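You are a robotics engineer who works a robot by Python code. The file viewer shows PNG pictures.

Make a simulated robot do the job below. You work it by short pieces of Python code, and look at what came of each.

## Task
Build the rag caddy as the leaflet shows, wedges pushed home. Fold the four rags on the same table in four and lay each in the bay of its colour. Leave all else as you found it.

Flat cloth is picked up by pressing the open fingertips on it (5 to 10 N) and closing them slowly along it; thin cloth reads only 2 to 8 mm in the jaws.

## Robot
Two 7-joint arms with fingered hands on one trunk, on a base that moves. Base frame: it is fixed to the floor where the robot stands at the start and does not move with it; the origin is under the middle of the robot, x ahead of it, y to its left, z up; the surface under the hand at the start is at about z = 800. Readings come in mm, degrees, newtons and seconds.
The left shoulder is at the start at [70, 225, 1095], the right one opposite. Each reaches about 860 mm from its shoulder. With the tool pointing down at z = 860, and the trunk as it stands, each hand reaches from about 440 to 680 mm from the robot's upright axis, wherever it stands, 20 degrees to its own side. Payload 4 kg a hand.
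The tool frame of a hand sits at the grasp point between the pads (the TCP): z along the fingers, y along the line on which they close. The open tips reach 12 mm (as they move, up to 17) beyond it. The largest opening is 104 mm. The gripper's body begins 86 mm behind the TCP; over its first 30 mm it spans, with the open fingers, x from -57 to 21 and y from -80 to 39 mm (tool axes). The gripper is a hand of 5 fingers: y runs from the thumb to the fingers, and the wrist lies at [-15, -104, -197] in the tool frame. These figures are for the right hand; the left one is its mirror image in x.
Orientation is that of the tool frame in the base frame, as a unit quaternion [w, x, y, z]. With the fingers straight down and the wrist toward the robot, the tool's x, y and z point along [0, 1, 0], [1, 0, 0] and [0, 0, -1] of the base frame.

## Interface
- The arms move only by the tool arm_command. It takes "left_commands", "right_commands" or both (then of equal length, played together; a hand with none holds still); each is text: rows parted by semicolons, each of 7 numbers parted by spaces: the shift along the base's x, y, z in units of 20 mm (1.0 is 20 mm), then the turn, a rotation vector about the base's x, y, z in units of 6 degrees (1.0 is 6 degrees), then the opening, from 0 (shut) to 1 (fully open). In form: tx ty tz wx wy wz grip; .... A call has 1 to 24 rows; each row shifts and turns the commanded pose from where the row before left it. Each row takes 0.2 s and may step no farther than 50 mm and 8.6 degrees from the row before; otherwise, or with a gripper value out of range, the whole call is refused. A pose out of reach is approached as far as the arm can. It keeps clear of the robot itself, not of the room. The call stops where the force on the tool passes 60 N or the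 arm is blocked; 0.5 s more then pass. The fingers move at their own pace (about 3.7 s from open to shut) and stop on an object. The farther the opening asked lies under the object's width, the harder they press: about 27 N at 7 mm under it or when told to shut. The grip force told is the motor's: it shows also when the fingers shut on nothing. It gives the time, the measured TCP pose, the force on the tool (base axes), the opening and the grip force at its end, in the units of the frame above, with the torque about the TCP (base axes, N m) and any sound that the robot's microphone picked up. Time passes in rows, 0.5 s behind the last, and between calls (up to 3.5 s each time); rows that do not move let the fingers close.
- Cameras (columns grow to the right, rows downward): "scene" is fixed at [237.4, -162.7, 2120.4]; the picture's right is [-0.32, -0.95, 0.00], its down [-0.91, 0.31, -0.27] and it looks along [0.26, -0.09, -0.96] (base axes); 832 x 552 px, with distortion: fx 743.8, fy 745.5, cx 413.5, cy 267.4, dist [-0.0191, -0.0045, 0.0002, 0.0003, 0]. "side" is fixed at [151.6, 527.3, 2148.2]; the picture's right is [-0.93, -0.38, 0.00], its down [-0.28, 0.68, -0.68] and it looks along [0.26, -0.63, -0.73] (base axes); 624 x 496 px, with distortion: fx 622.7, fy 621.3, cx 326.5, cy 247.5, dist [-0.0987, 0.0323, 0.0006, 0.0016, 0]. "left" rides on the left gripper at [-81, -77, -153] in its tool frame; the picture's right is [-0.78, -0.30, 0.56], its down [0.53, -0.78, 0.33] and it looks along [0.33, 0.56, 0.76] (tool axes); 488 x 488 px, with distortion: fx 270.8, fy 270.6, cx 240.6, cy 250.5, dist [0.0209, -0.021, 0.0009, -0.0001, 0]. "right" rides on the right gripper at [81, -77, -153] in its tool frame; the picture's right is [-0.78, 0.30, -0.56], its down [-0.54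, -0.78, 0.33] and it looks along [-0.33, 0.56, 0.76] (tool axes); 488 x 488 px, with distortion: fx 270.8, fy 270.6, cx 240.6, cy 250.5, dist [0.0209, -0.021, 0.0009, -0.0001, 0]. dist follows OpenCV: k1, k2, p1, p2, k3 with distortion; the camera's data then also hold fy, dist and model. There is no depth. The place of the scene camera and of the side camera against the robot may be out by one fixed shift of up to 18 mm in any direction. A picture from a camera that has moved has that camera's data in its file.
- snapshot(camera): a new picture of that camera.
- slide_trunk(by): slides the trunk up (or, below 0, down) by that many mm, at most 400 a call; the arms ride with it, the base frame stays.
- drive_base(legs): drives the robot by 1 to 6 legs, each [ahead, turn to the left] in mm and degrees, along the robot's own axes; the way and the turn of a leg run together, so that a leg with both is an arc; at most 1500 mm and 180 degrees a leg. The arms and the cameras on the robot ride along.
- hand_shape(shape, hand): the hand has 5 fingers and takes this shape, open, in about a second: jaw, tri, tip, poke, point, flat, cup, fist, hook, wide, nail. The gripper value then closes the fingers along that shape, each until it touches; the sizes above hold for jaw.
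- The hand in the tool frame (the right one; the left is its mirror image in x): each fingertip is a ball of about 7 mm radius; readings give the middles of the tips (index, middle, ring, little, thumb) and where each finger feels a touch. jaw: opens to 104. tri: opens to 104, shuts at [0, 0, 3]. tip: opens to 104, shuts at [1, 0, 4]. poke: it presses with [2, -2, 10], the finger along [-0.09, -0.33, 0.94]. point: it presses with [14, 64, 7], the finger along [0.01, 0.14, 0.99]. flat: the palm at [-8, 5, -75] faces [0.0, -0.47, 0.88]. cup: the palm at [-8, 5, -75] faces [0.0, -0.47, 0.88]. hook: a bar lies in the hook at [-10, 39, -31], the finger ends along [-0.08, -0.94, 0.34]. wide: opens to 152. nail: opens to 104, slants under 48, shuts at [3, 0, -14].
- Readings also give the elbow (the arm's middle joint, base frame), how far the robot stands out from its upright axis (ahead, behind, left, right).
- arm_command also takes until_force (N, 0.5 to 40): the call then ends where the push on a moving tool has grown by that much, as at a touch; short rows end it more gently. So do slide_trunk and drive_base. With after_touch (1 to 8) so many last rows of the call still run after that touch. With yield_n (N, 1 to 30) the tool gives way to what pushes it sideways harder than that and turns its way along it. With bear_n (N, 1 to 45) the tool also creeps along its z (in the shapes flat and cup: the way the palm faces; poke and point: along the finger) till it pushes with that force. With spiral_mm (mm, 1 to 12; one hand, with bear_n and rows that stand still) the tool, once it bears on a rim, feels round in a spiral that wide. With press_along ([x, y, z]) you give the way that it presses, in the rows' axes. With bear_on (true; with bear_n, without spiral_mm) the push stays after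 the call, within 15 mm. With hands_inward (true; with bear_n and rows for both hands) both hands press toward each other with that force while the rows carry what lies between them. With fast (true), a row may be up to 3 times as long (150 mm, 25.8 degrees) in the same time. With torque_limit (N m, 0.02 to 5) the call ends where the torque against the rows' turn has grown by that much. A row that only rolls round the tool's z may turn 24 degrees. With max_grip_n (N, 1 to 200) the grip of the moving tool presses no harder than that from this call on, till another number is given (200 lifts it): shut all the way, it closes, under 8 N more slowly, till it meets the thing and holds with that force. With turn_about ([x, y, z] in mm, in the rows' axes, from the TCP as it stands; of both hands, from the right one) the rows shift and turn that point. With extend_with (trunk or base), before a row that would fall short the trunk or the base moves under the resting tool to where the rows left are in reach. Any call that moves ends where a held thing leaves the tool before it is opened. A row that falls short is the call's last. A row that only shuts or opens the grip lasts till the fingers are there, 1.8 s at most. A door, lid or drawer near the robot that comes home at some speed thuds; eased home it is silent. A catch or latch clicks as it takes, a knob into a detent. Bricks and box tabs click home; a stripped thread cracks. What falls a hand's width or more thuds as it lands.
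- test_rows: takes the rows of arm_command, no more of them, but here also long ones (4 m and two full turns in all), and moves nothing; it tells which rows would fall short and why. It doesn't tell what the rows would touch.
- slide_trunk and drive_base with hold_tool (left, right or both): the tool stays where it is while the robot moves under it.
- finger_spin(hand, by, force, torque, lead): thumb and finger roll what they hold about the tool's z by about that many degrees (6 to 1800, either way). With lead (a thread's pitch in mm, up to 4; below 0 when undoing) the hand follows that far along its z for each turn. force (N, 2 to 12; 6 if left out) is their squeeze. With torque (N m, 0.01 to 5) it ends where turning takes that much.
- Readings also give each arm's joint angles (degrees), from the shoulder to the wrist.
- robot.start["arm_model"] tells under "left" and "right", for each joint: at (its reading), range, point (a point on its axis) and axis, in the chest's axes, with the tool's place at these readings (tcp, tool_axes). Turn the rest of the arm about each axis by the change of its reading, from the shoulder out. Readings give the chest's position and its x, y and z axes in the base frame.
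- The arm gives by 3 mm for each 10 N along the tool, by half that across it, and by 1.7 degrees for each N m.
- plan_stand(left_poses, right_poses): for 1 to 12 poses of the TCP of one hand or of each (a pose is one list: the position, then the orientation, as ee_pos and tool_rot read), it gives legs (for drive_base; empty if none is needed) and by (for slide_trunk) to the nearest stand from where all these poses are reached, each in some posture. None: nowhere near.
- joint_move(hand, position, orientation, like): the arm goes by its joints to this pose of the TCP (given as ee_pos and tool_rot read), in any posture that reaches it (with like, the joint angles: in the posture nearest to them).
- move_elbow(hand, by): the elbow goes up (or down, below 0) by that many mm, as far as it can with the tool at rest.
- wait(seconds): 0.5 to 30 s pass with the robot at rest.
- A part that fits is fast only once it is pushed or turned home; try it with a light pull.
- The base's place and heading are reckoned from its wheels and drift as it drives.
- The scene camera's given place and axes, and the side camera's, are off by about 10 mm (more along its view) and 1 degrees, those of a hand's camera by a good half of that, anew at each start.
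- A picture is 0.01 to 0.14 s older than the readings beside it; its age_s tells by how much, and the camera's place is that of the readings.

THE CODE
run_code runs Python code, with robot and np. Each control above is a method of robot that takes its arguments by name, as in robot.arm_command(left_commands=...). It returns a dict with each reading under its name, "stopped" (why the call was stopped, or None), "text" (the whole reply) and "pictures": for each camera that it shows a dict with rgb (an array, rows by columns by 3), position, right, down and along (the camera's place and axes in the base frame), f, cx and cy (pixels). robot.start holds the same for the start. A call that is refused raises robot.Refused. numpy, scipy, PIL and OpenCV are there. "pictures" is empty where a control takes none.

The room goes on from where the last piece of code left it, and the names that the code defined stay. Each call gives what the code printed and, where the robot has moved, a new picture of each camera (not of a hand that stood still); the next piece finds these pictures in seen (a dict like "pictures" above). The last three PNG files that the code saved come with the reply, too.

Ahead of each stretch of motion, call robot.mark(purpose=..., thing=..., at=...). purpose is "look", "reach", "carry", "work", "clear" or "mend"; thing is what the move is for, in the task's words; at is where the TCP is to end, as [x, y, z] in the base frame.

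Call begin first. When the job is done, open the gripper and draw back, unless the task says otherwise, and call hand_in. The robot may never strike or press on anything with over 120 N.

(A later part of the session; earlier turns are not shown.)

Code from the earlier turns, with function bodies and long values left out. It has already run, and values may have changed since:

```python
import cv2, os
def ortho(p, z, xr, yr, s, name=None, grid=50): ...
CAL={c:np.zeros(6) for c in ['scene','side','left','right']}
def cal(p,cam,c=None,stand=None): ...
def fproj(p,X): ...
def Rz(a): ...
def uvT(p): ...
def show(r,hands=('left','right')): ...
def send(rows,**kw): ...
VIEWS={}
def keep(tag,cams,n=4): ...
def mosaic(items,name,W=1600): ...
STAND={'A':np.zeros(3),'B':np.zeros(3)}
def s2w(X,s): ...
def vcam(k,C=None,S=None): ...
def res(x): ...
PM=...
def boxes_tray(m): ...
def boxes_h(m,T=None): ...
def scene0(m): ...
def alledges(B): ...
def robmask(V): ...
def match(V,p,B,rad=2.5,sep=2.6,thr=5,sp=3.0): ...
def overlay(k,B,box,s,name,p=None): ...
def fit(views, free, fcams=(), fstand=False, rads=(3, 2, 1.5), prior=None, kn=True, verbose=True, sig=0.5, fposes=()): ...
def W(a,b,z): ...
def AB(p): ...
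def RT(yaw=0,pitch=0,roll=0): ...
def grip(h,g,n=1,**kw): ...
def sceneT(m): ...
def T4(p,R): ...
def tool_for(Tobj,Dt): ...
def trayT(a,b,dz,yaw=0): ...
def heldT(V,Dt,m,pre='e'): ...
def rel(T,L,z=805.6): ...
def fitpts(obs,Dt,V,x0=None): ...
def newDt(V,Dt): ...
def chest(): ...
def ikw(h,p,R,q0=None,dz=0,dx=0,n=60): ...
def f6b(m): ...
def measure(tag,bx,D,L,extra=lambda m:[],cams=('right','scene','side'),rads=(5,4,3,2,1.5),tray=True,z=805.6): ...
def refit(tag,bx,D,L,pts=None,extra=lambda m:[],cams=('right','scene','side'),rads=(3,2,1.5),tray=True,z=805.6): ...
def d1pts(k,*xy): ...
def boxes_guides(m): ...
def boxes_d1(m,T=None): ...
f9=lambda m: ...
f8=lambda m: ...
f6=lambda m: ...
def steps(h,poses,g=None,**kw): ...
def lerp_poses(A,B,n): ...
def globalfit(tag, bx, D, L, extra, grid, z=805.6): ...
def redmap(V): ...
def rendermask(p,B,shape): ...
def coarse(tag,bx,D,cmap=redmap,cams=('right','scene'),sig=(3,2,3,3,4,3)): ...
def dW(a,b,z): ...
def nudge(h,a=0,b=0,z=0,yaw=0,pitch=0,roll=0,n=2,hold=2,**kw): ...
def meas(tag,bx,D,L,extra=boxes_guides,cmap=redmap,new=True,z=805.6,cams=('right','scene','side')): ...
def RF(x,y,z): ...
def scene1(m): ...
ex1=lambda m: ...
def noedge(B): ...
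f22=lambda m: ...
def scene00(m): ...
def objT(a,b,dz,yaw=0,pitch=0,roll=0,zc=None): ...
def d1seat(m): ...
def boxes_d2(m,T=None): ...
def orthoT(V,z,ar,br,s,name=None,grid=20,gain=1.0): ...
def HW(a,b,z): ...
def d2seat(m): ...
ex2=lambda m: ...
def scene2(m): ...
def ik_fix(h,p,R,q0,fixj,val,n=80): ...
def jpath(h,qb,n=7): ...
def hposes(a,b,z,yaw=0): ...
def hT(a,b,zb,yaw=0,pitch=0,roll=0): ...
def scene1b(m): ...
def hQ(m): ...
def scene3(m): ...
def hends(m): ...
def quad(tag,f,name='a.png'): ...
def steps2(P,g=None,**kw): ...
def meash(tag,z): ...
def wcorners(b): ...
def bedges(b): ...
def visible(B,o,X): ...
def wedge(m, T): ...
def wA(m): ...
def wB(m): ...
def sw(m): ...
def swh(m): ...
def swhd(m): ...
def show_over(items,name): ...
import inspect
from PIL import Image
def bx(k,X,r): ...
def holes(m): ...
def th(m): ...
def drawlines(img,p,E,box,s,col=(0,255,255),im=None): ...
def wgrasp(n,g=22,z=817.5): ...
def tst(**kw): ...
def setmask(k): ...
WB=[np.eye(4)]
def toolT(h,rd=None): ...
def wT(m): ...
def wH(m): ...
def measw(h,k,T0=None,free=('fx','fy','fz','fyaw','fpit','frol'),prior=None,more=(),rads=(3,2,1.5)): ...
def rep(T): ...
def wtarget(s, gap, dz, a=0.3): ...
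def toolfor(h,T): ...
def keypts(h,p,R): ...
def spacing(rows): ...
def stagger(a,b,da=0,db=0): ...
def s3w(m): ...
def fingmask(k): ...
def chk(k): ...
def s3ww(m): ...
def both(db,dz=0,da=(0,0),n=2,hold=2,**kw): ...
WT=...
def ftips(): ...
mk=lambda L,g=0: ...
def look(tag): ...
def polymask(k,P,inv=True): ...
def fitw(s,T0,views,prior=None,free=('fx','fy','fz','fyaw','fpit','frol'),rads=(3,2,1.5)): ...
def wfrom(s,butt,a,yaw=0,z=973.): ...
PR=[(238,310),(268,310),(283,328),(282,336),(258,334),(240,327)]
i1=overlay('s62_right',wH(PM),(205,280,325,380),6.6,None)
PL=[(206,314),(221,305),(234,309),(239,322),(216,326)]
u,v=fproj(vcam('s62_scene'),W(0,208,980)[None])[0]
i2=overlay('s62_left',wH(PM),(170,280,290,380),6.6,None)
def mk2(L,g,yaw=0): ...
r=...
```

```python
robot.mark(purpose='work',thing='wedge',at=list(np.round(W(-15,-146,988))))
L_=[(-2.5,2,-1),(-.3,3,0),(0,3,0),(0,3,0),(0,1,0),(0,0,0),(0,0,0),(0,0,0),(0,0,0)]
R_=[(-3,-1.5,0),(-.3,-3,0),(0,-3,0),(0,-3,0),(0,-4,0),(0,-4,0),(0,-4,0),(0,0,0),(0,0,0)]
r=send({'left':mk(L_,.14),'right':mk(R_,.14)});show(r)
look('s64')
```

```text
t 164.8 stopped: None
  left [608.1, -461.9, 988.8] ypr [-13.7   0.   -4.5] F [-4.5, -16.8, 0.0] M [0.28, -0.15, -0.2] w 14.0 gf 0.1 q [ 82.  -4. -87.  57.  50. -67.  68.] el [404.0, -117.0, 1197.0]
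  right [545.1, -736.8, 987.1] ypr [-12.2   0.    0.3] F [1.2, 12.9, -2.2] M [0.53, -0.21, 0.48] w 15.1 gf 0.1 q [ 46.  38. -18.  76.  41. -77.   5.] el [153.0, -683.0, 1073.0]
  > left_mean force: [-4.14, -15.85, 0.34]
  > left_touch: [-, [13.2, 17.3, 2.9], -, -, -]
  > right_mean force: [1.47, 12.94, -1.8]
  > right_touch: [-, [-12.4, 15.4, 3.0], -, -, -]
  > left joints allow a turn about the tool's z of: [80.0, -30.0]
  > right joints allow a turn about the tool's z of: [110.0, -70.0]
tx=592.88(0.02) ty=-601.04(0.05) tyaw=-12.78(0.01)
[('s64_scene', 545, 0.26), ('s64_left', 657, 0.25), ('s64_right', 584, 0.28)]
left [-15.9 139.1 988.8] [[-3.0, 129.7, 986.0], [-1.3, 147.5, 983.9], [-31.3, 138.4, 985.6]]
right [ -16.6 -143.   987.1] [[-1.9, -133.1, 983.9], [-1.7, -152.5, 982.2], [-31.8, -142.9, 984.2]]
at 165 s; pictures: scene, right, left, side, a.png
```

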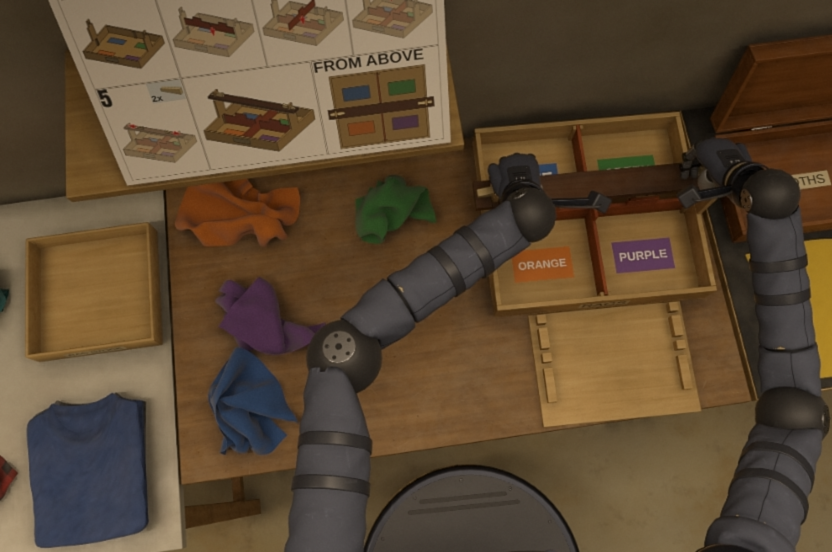

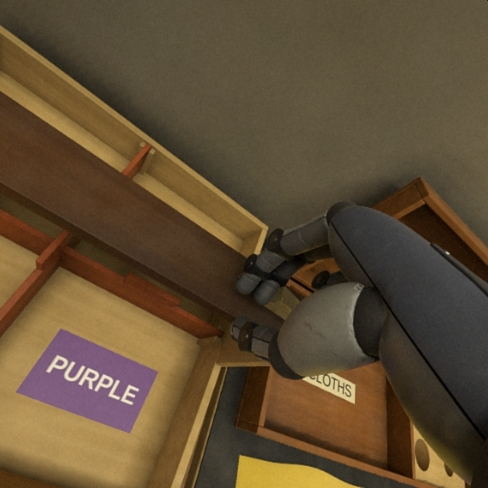

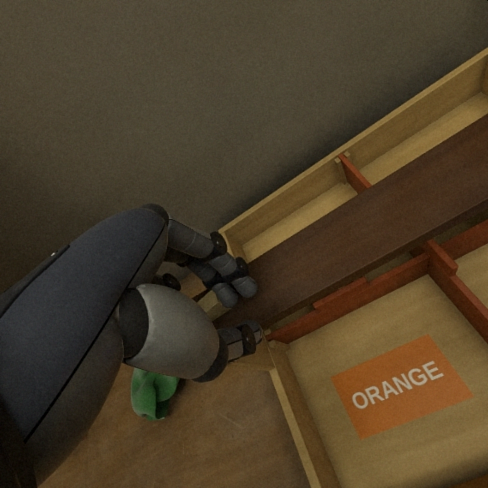

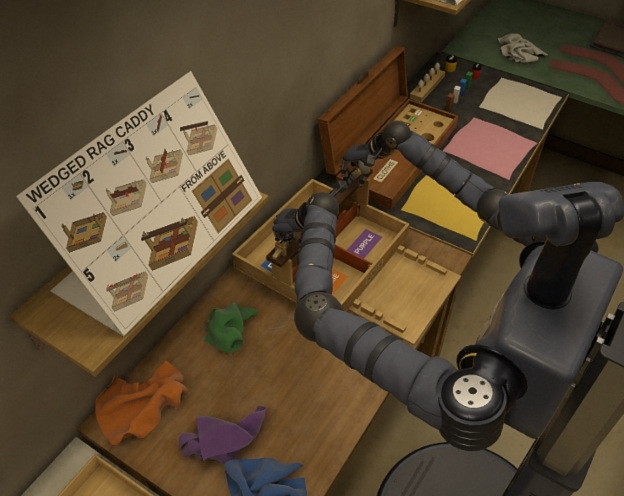

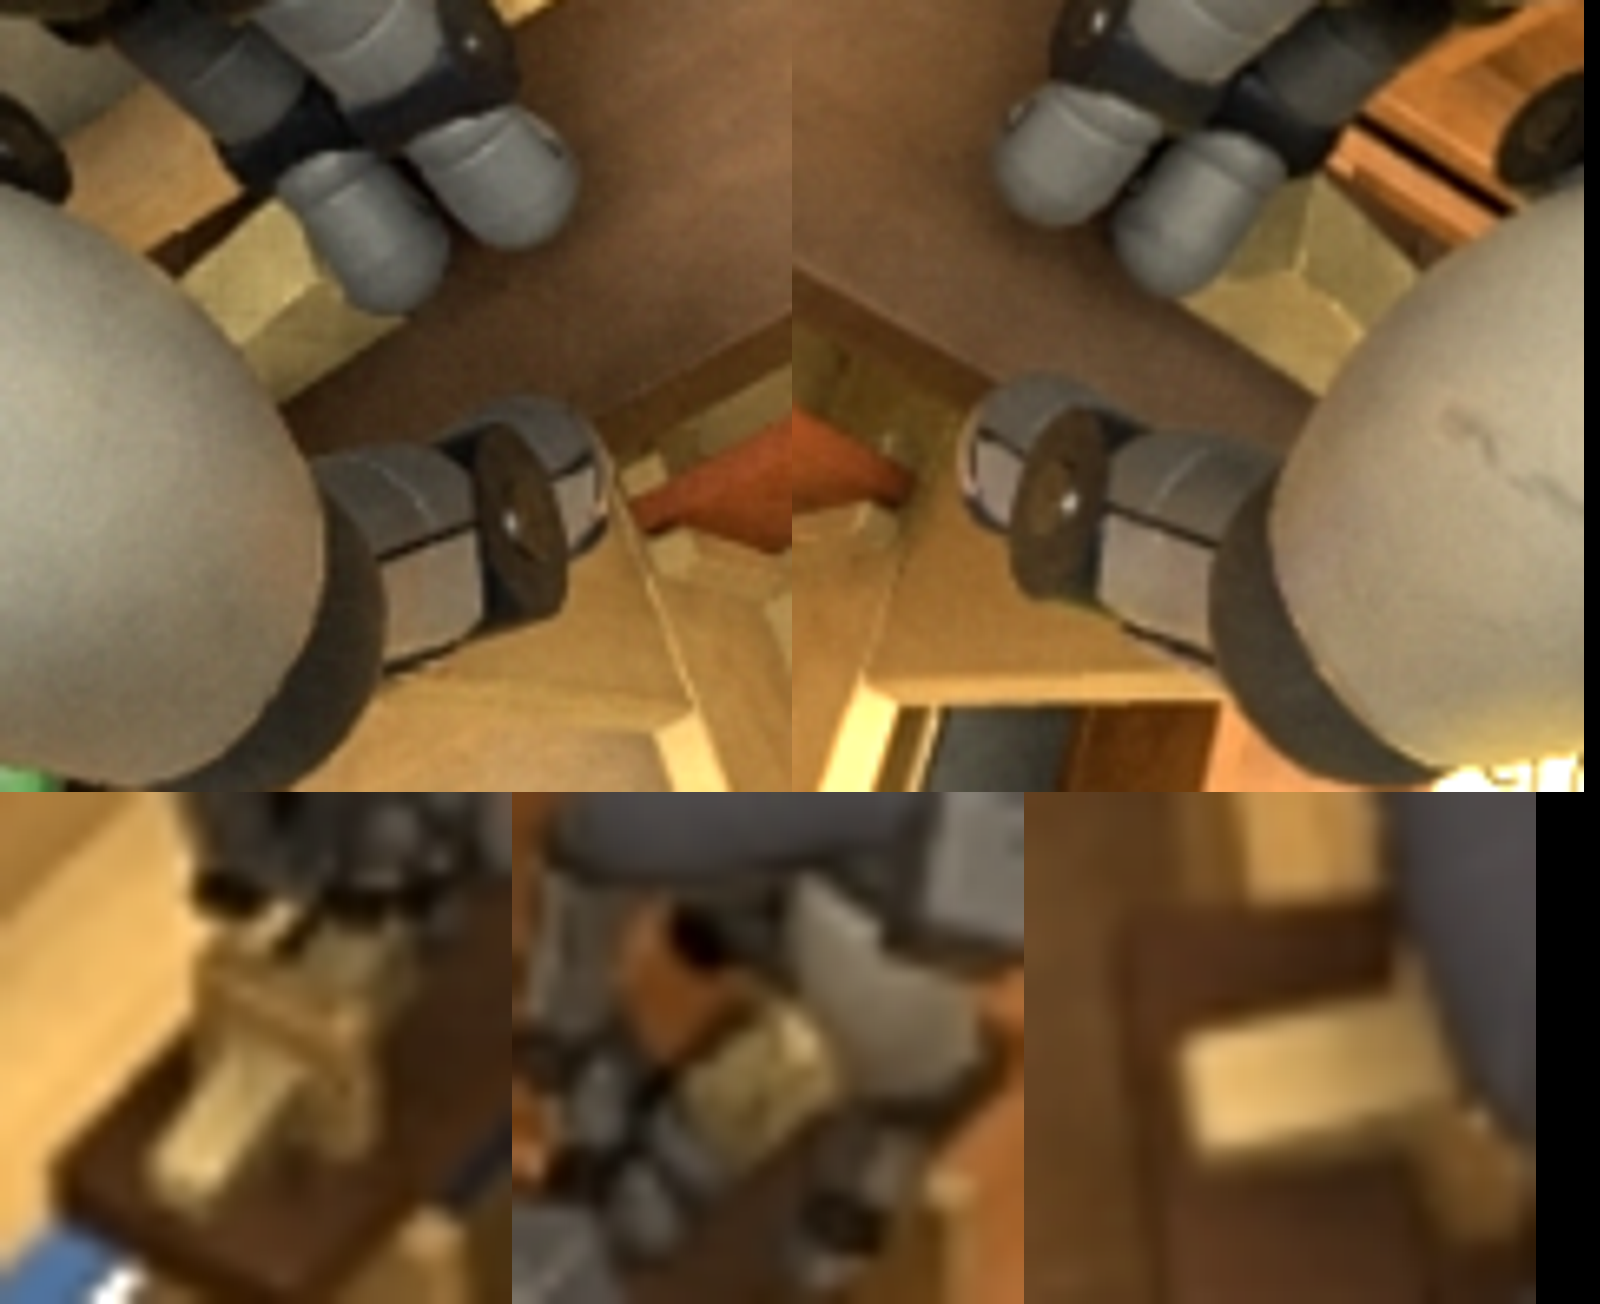

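```python
def fittray(tag,cams=('scene','left','right')):
    base=dict(PM);best=None
    k=tag+'_scene'
    for da,db in((0,0),(0,-6),(0,6),(-6,0),(6,0)):
        PM.update(base);d=dW(da,db,0);PM['tx']+=d[0];PM['ty']+=d[1]
        fit([(k,boxes_tray)],['tx','ty','tyaw'],rads=(3,2),verbose=False)
        n=len(match(VIEWS[k],vcam(k),boxes_tray(PM),1.0)[0])
        if best is None or n>best[0]: best=(n,dict(PM))
    PM.update(best[1])
    fit([(tag+'_'+c,scene3) for c in cams],['tx','ty','tyaw'],rads=(2,1.5))
def look(tag):
    keep(tag,['left','right','scene','side'],5)
    for k in(tag+'_left',tag+'_right'): fingmask(k)
    fittray(tag);ftips()
    g=lambda k,f:np.clip(VIEWS[tag+'_'+k]['rgb']*float(f),0,255).astype(np.uint8)
    mosaic([(g('left',2),(170,260,290,380),6.6),(g('right',2),(205,260,325,380),6.6),(g('side',1.6),bx(tag+'_side',W(0,185,985),16),16),(g('side',1.6),bx(tag+'_side',W(0,-185,985),16),16),(g('scene',1.8),bx(tag+'_scene',W(0,200,985),16),16)],'a.png')
fittray('s64');ftips()
def wedges(tag,bl,br):
    ims=[]
    for h,s,b in(('left',1,bl),('right',-1,br)):
        P=[(196,300),(211,286),(214,293),(220,305),(232,310),(213,324),(206,313)] if s>0 else [(266,305),(277,298),(281,284),(302,299),(285,323),(262,309)]
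        WT[h]=fitw(s,wfrom(s,b,1,0),[(tag+'_'+h,P)],rads=(4,3,2,1.5),prior=dict(fx=3,fy=3,fz=.5,fyaw=4,fpit=1.5,frol=2))
        ims.append(np.array(overlay(tag+'_'+h,wH(PM),(170,270,290,340) if s>0 else (215,270,335,340),6.6,None)))
    Image.fromarray(np.hstack(ims)).save('b.png')
wedges('s64',159.5,154)
```

```text
tx=591.05(0.02) ty=-609.06(0.03) tyaw=-12.76(0.01)
[('s64_scene', 669, 0.21), ('s64_left', 865, 0.24), ('s64_right', 751, 0.26)]
left [-15.9 147.3 988.8] [[-2.9, 137.9, 986.0], [-1.2, 155.7, 983.9], [-31.2, 146.6, 985.6]]
right [ -16.6 -134.7  987.1] [[-1.9, -124.9, 983.9], [-1.7, -144.3, 982.2], [-31.8, -134.7, 984.2]]
fx=-0.61(0.47) fy=-1.58(2.29) fz=-0.31(0.49) fyaw=4.11(1.43) fpit=0.39(1.40) frol=-2.93(0.99)
[('s64_left', 20, 0.06)]
  wedge bottom: tip [ -1.8 217.8 972.9] butt [  2.5 158.  972.5] roll 2.9
fx=-0.66(0.38) fy=-2.48(0.92) fz=-0.28(0.48) fyaw=-0.97(1.14) fpit=-0.71(1.23) frol=0.08(0.75)
[('s64_right', 34, 0.18)]
  wedge bottom: tip [   1.2 -211.5  972.4] butt [   2.2 -151.5  973.1] roll -0.1
at 165 s; pictures: b.png
```

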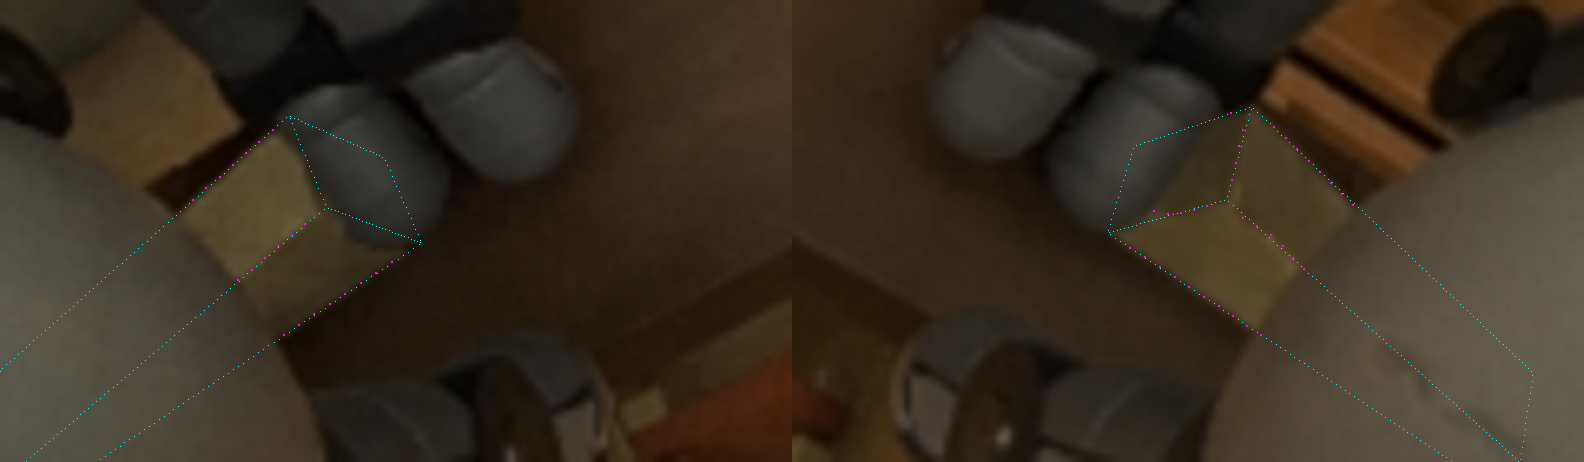

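```python
L_=[(0.3,2.2,0)]*5+[(0,0,0)]*2
R_=[(0,-2.2,0)]*5+[(0,0,0)]*2
r=send({'left':mk(L_,.14),'right':mk(R_,.14)});show(r)
look('s65');wedges('s65',160.5,158)
```

```text
t 166.5 stopped: None
  left [609.4, -456.2, 988.8] ypr [-14.4   0.2  -4.9] F [-7.0, -22.7, -3.3] M [-0.05, -0.24, -0.5] w 14.0 gf 0.1 q [ 82.  -2. -87.  58.  50. -67.  67.] el [407.0, -109.0, 1196.0]
  right [543.6, -744.8, 986.5] ypr [-11.8   0.    0.5] F [1.1, 20.5, -2.0] M [0.33, -0.25, 0.37] w 14.8 gf 0.0 q [ 46.  39. -18.  75.  42. -76.   4.] el [152.0, -685.0, 1075.0]
  > left_mean force: [-7.12, -22.54, -3.35]
  > left_touch: [-, [12.7, 15.5, 1.9], -, -, -]
  > right_mean force: [1.21, 20.08, -1.85]
  > right_touch: [-, [-11.7, 16.0, 3.2], -, -, -]
  > left joints allow a turn about the tool's z of: [80.0, -40.0]
  > right joints allow a turn about the tool's z of: [110.0, -60.0]
tx=591.89(0.02) ty=-604.21(0.03) tyaw=-12.65(0.01)
[('s65_scene', 693, 0.21), ('s65_left', 868, 0.24), ('s65_right', 737, 0.27)]
left [-15.3 148.3 988.8] [[-2.5, 138.7, 986.0], [-0.6, 156.4, 983.8], [-30.7, 147.7, 985.6]]
right [ -16.3 -147.8  986.5] [[-1.7, -137.8, 983.4], [-2.6, -155.5, 982.2], [-31.5, -147.8, 983.6]]
fx=-0.41(0.64) fy=0.95(0.80) fz=-0.19(0.49) fyaw=3.00(1.76) fpit=1.17(1.34) frol=-4.20(0.81)
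[('s65_left', 21, 0.13)]
  wedge bottom: tip [ -1.  221.4 973.4] butt [  2.2 161.5 972.2] roll 4.2
fx=0.99(0.36) fy=-0.51(2.16) fz=0.05(0.48) fyaw=-0.77(1.33) fpit=-0.51(1.39) frol=3.26(1.01)
[('s65_right', 29, 0.21)]
  wedge bottom: tip [  -0.4 -217.5  972.8] butt [   0.4 -157.5  973.3] roll -3.3
at 167 s; pictures: scene, right, left, side, a.png, b.png
```

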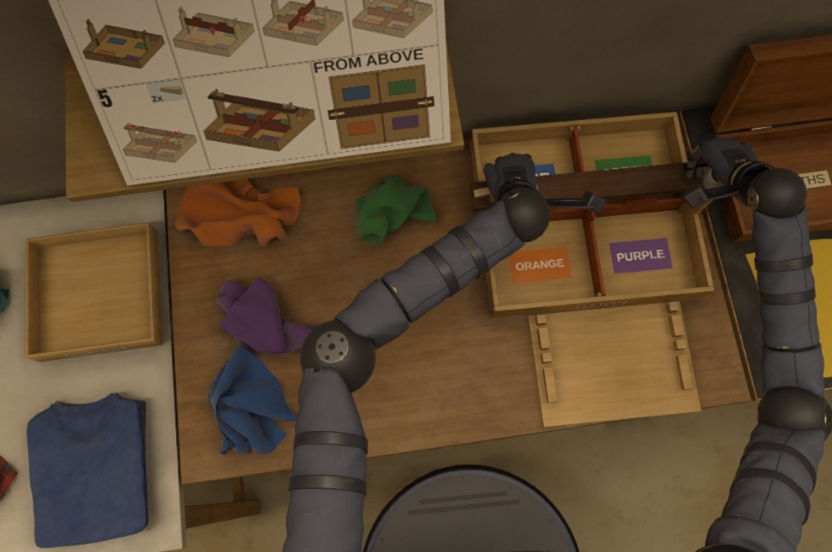

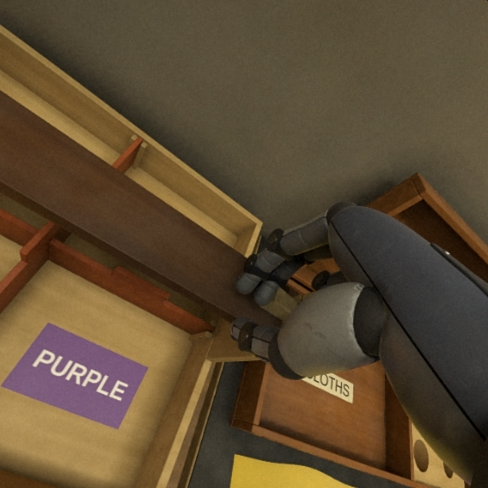

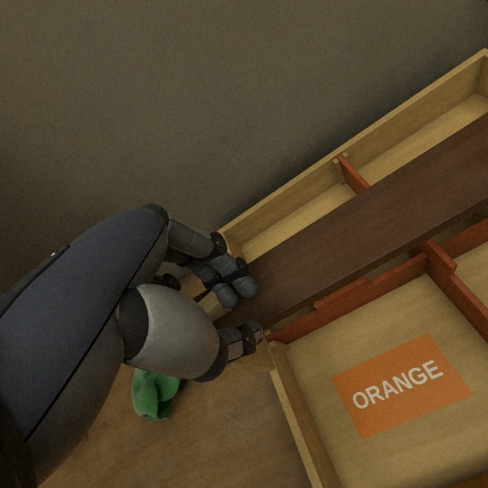

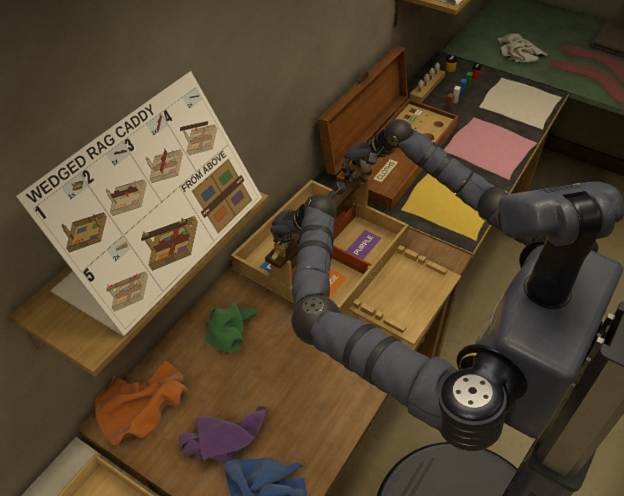

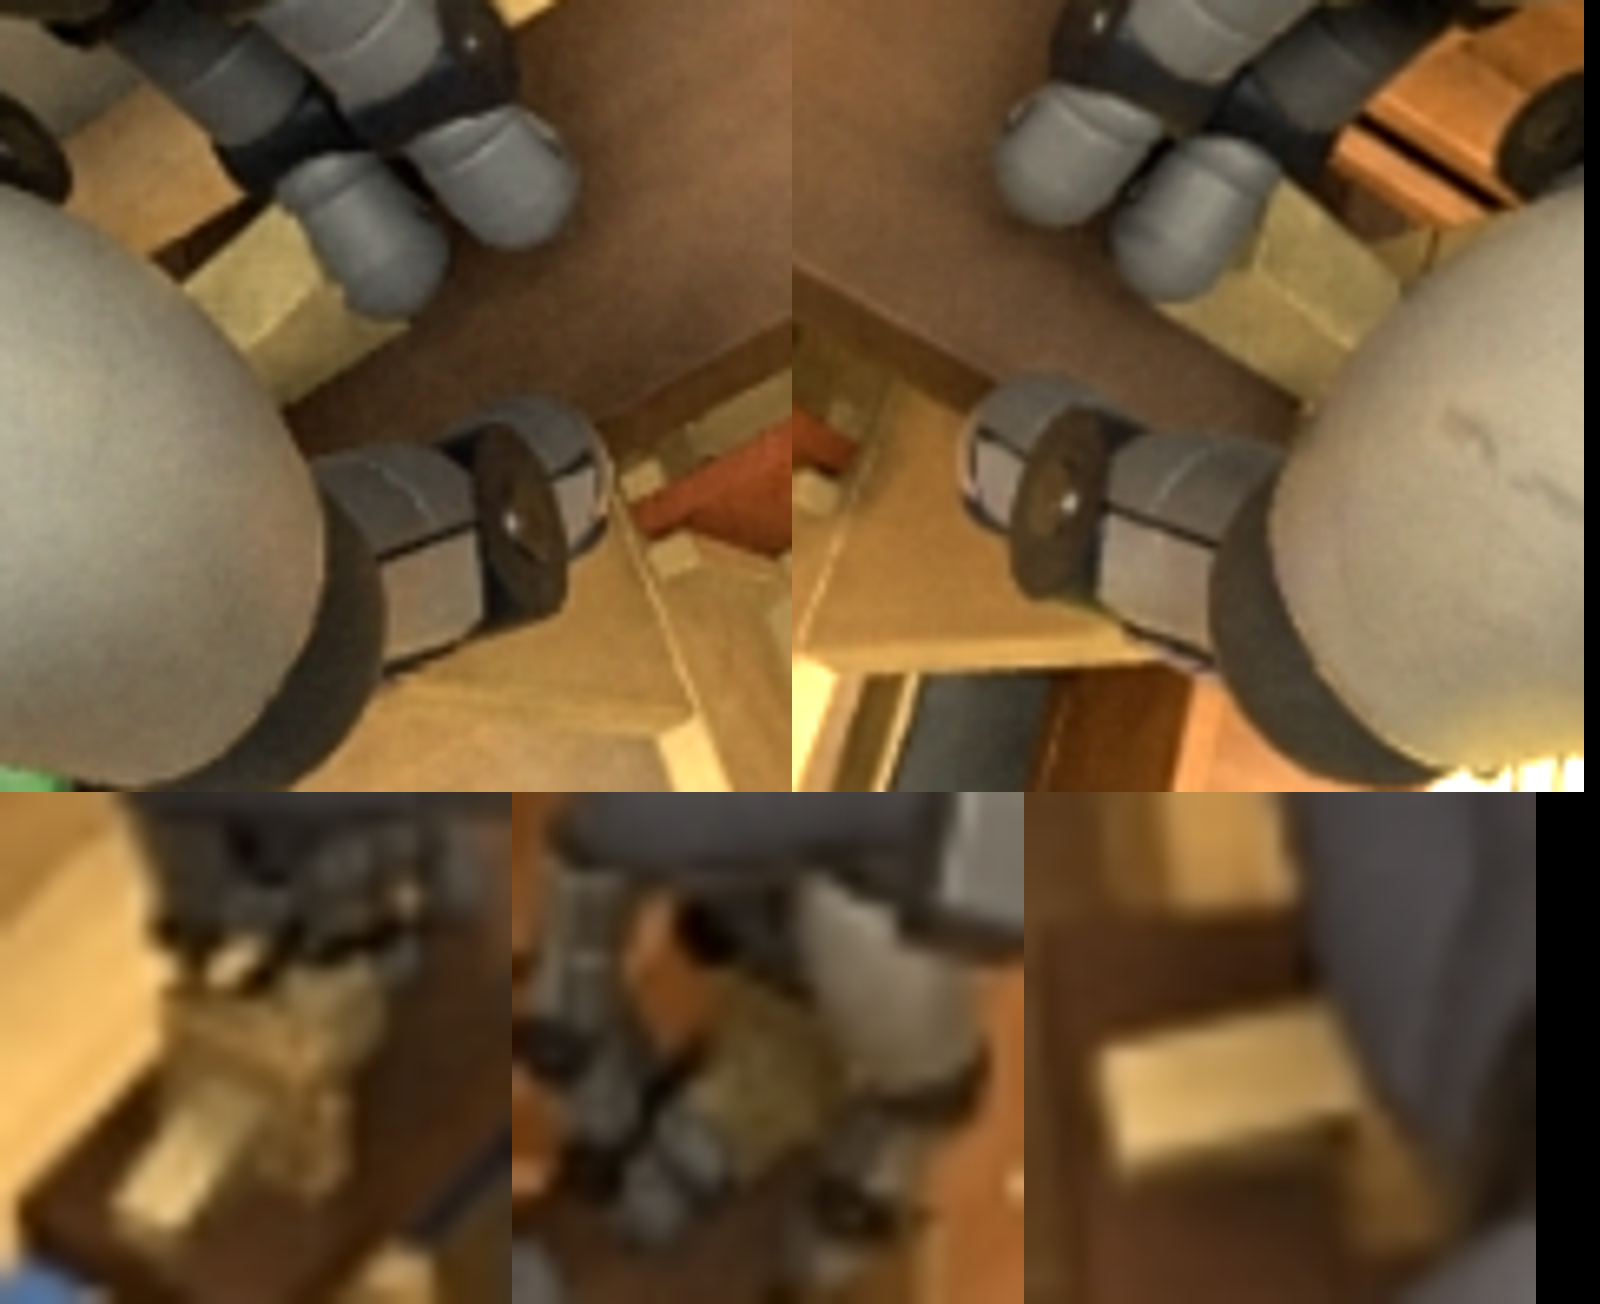

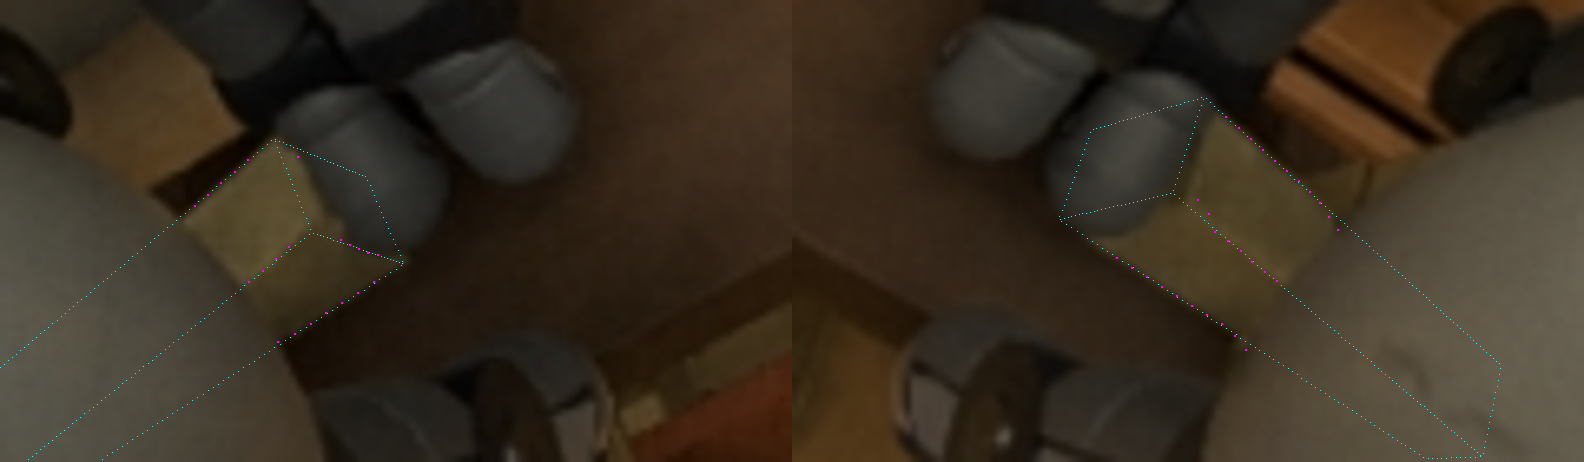

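```python
L_=[(0.3,2.2,0.15)]*4+[(0,0,0)]*2
R_=[(0.2,-2.2,0.2)]*4+[(0,0,0)]*2
r=send({'left':mk(L_,.14),'right':mk(R_,.14)});show(r)
look('s66');wedges('s66',161,161)
```

```text
t 168.2 stopped: None
  left [608.8, -454.3, 989.6] ypr [-15.5   0.2  -5.5] F [-7.8, -34.8, -2.2] M [-0.09, 0.1, -0.93] w 14.0 gf 0.0 q [ 81.  -2. -86.  59.  50. -66.  66.] el [408.0, -103.0, 1195.0]
  right [545.1, -745.5, 987.4] ypr [-10.9   0.    1.2] F [5.5, 33.8, -1.6] M [0.43, -0.18, 0.75] w 15.1 gf 0.2 q [ 46.  39. -18.  74.  43. -76.   2.] el [153.0, -685.0, 1077.0]
  > left_mean force: [-7.56, -33.84, -1.88]
  > left_touch: [-, [12.1, 18.7, 3.6], -, -, -]
  > right_mean force: [4.33, 33.53, -1.86]
  > right_touch: [-, [-11.9, 16.6, 5.2], -, -, -]
  > left joints allow a turn about the tool's z of: [80.0, -40.0]
  > right joints allow a turn about the tool's z of: [110.0, -60.0]
tx=594.39(0.02) ty=-604.46(0.03) tyaw=-12.16(0.01)
[('s66_scene', 696, 0.21), ('s66_left', 861, 0.24), ('s66_right', 761, 0.27)]
left [-17.5 149.8 989.6] [[-5.0, 139.9, 986.9], [-0.6, 156.1, 984.0], [-32.9, 149.7, 986.4]]
right [ -18.5 -148.3  987.4] [[-3.9, -138.2, 984.4], [-2.1, -156.1, 983.1], [-33.7, -148.3, 984.5]]
fx=-0.54(0.41) fy=-3.43(2.20) fz=-0.24(0.49) fyaw=3.27(1.34) fpit=0.31(1.41) frol=-2.56(0.95)
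[('s66_left', 23, 0.07)]
  wedge bottom: tip [ -1.3 217.5 972.9] butt [  2.2 157.6 972.6] roll 2.6
fx=0.63(0.34) fy=-7.80(1.93) fz=-0.51(0.48) fyaw=-0.32(1.41) fpit=1.00(1.42) frol=-2.37(1.07)
[('s66_right', 27, 0.2)]
  wedge bottom: tip [   0.2 -213.2  973. ] butt [   0.5 -153.2  972. ] roll 2.4
at 168 s; pictures: scene, side, a.png, b.png
```

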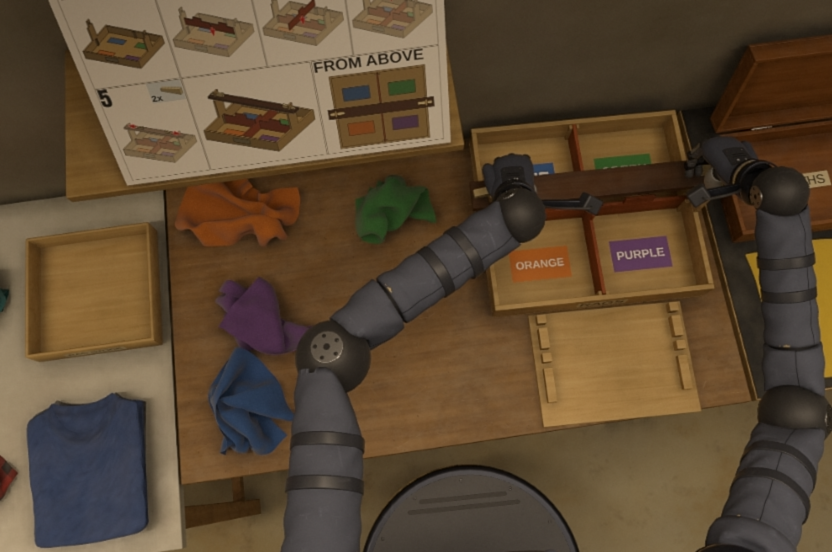

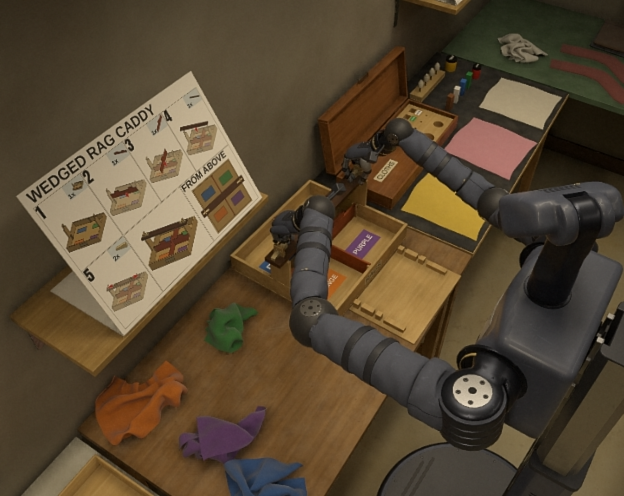

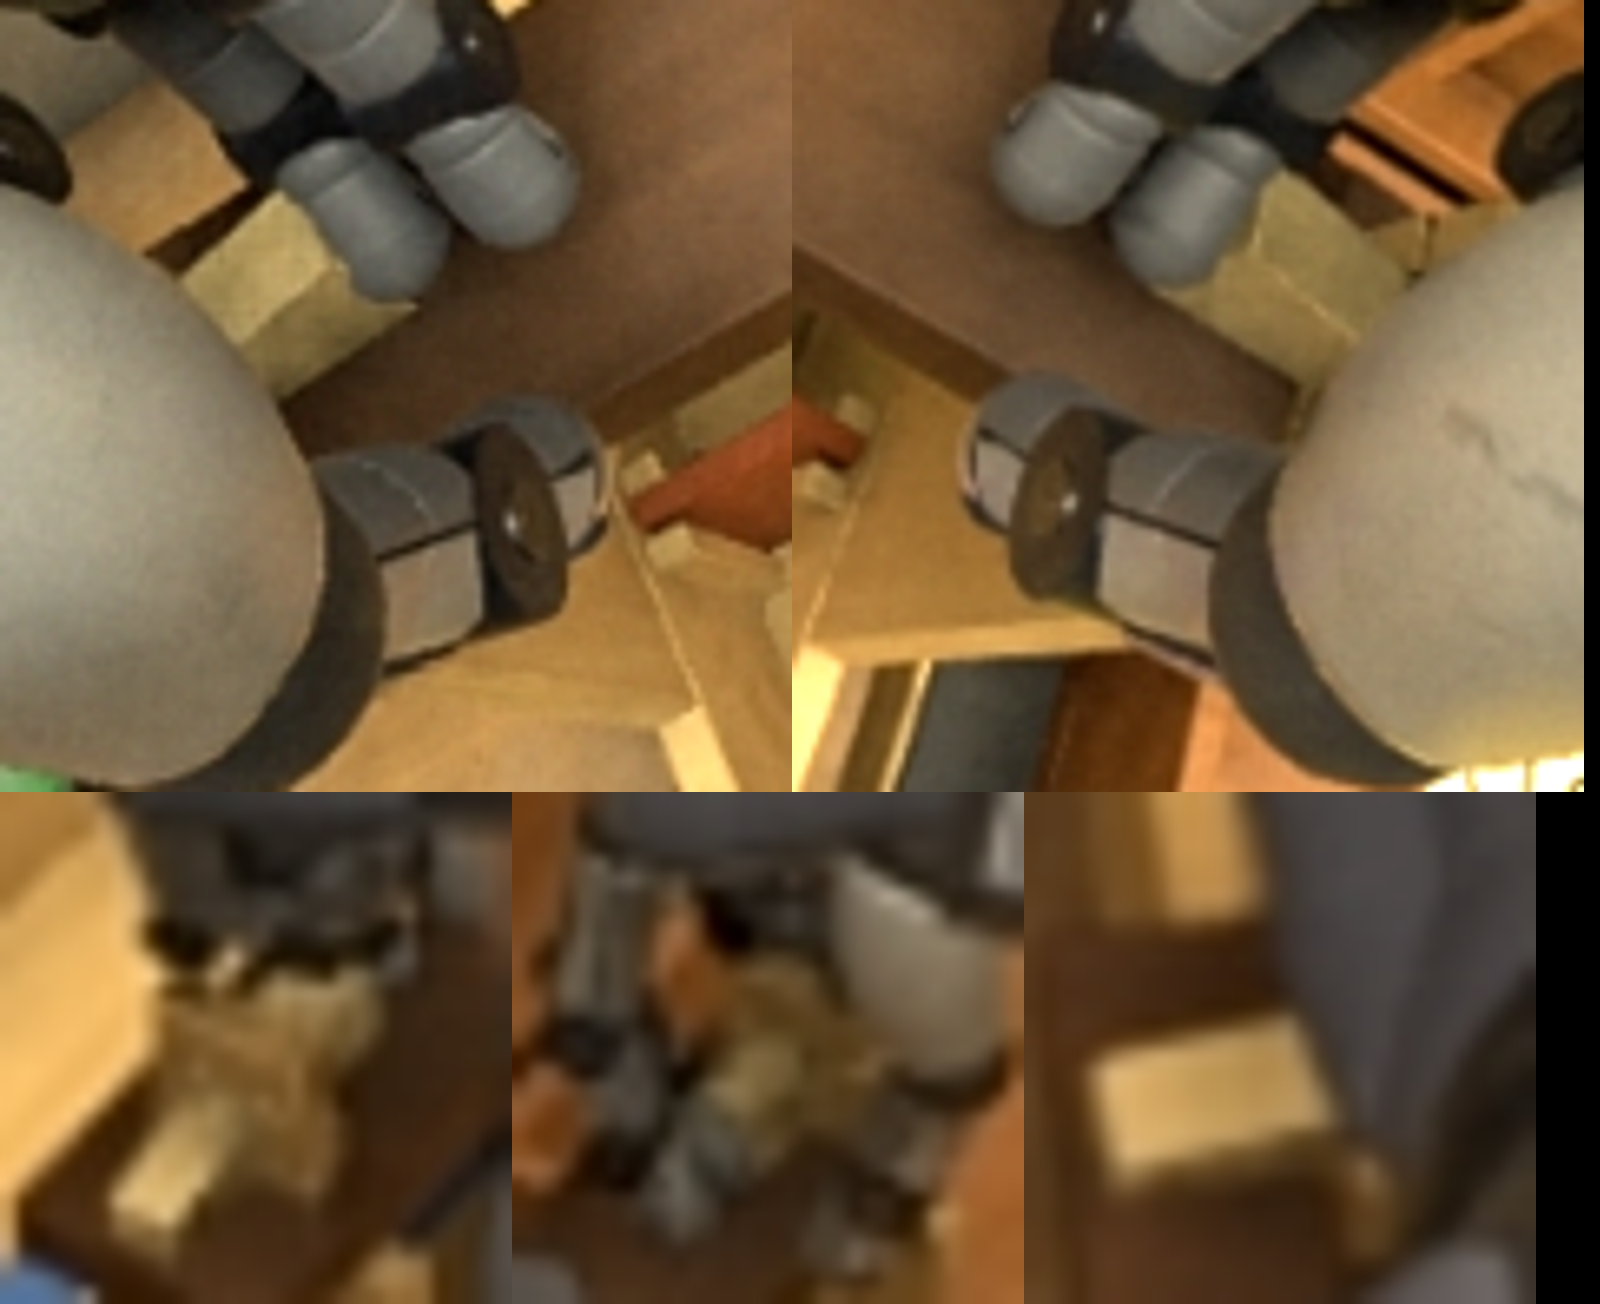

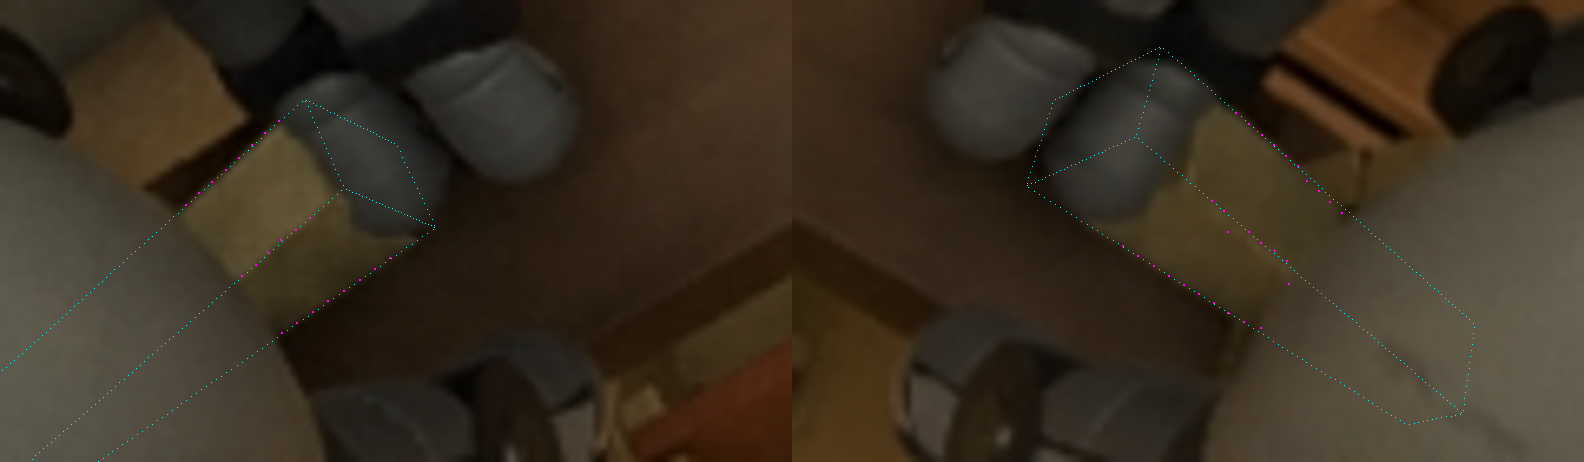

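```python
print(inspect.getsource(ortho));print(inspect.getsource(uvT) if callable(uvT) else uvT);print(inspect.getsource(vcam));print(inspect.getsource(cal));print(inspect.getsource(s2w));print(STAND,CAL)
keep('s67',['scene','side'],20)
S=VIEWS['s67_scene']['rgb'];D=VIEWS['s67_side']['rgb']
g=lambda im,f:np.clip(255*(im/255.*f)**0.85,0,255).astype(np.uint8)
mosaic([(g(S,1.6),(165,165,310,260),5.5),(g(S,1.6),(340,160,450,255),5.5),(g(S,1.6),(205,265,335,365),6),(g(S,1.6),(195,340,310,465),6)],'a.png')
mosaic([(g(D,1.6),(85,350,195,455),7),(g(D,1.6),(190,290,270,365),9),(g(D,1.6),(170,395,280,475),7),(g(D,1.6),(215,445,315,496),8)],'b.png')
```

```text
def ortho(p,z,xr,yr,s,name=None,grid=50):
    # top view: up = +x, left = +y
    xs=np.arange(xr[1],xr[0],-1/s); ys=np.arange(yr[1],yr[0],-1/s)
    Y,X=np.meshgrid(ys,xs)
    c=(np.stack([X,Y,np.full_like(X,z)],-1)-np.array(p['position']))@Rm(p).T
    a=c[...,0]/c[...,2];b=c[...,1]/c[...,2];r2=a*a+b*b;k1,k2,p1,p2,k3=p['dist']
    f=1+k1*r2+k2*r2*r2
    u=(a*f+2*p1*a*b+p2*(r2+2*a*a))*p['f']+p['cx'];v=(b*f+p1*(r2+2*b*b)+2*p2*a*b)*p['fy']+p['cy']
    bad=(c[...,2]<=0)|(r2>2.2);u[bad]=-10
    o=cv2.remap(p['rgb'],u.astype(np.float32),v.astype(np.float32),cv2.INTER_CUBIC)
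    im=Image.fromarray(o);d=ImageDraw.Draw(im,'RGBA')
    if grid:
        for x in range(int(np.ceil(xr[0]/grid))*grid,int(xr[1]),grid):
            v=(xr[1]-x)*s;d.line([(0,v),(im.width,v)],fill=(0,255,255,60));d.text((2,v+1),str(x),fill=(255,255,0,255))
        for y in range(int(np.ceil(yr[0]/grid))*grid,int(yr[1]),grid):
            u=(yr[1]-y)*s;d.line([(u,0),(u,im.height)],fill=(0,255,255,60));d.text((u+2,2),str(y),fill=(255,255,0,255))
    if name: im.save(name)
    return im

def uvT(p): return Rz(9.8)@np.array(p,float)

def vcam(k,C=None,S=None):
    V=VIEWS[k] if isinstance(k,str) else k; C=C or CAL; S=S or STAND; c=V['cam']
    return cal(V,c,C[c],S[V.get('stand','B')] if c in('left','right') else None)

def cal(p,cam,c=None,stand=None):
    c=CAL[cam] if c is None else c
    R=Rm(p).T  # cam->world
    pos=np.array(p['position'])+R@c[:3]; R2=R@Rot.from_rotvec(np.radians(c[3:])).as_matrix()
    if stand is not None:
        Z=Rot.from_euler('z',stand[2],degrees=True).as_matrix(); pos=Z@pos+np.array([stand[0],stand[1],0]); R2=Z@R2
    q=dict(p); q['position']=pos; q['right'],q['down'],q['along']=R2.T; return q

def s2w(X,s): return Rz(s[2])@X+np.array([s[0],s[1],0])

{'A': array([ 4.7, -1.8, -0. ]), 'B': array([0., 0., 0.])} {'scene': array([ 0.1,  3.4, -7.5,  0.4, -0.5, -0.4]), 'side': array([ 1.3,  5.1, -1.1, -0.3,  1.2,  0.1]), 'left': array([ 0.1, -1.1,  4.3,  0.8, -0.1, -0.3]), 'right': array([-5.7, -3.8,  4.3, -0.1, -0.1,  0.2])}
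at 168 s; pictures: a.png, b.png
```

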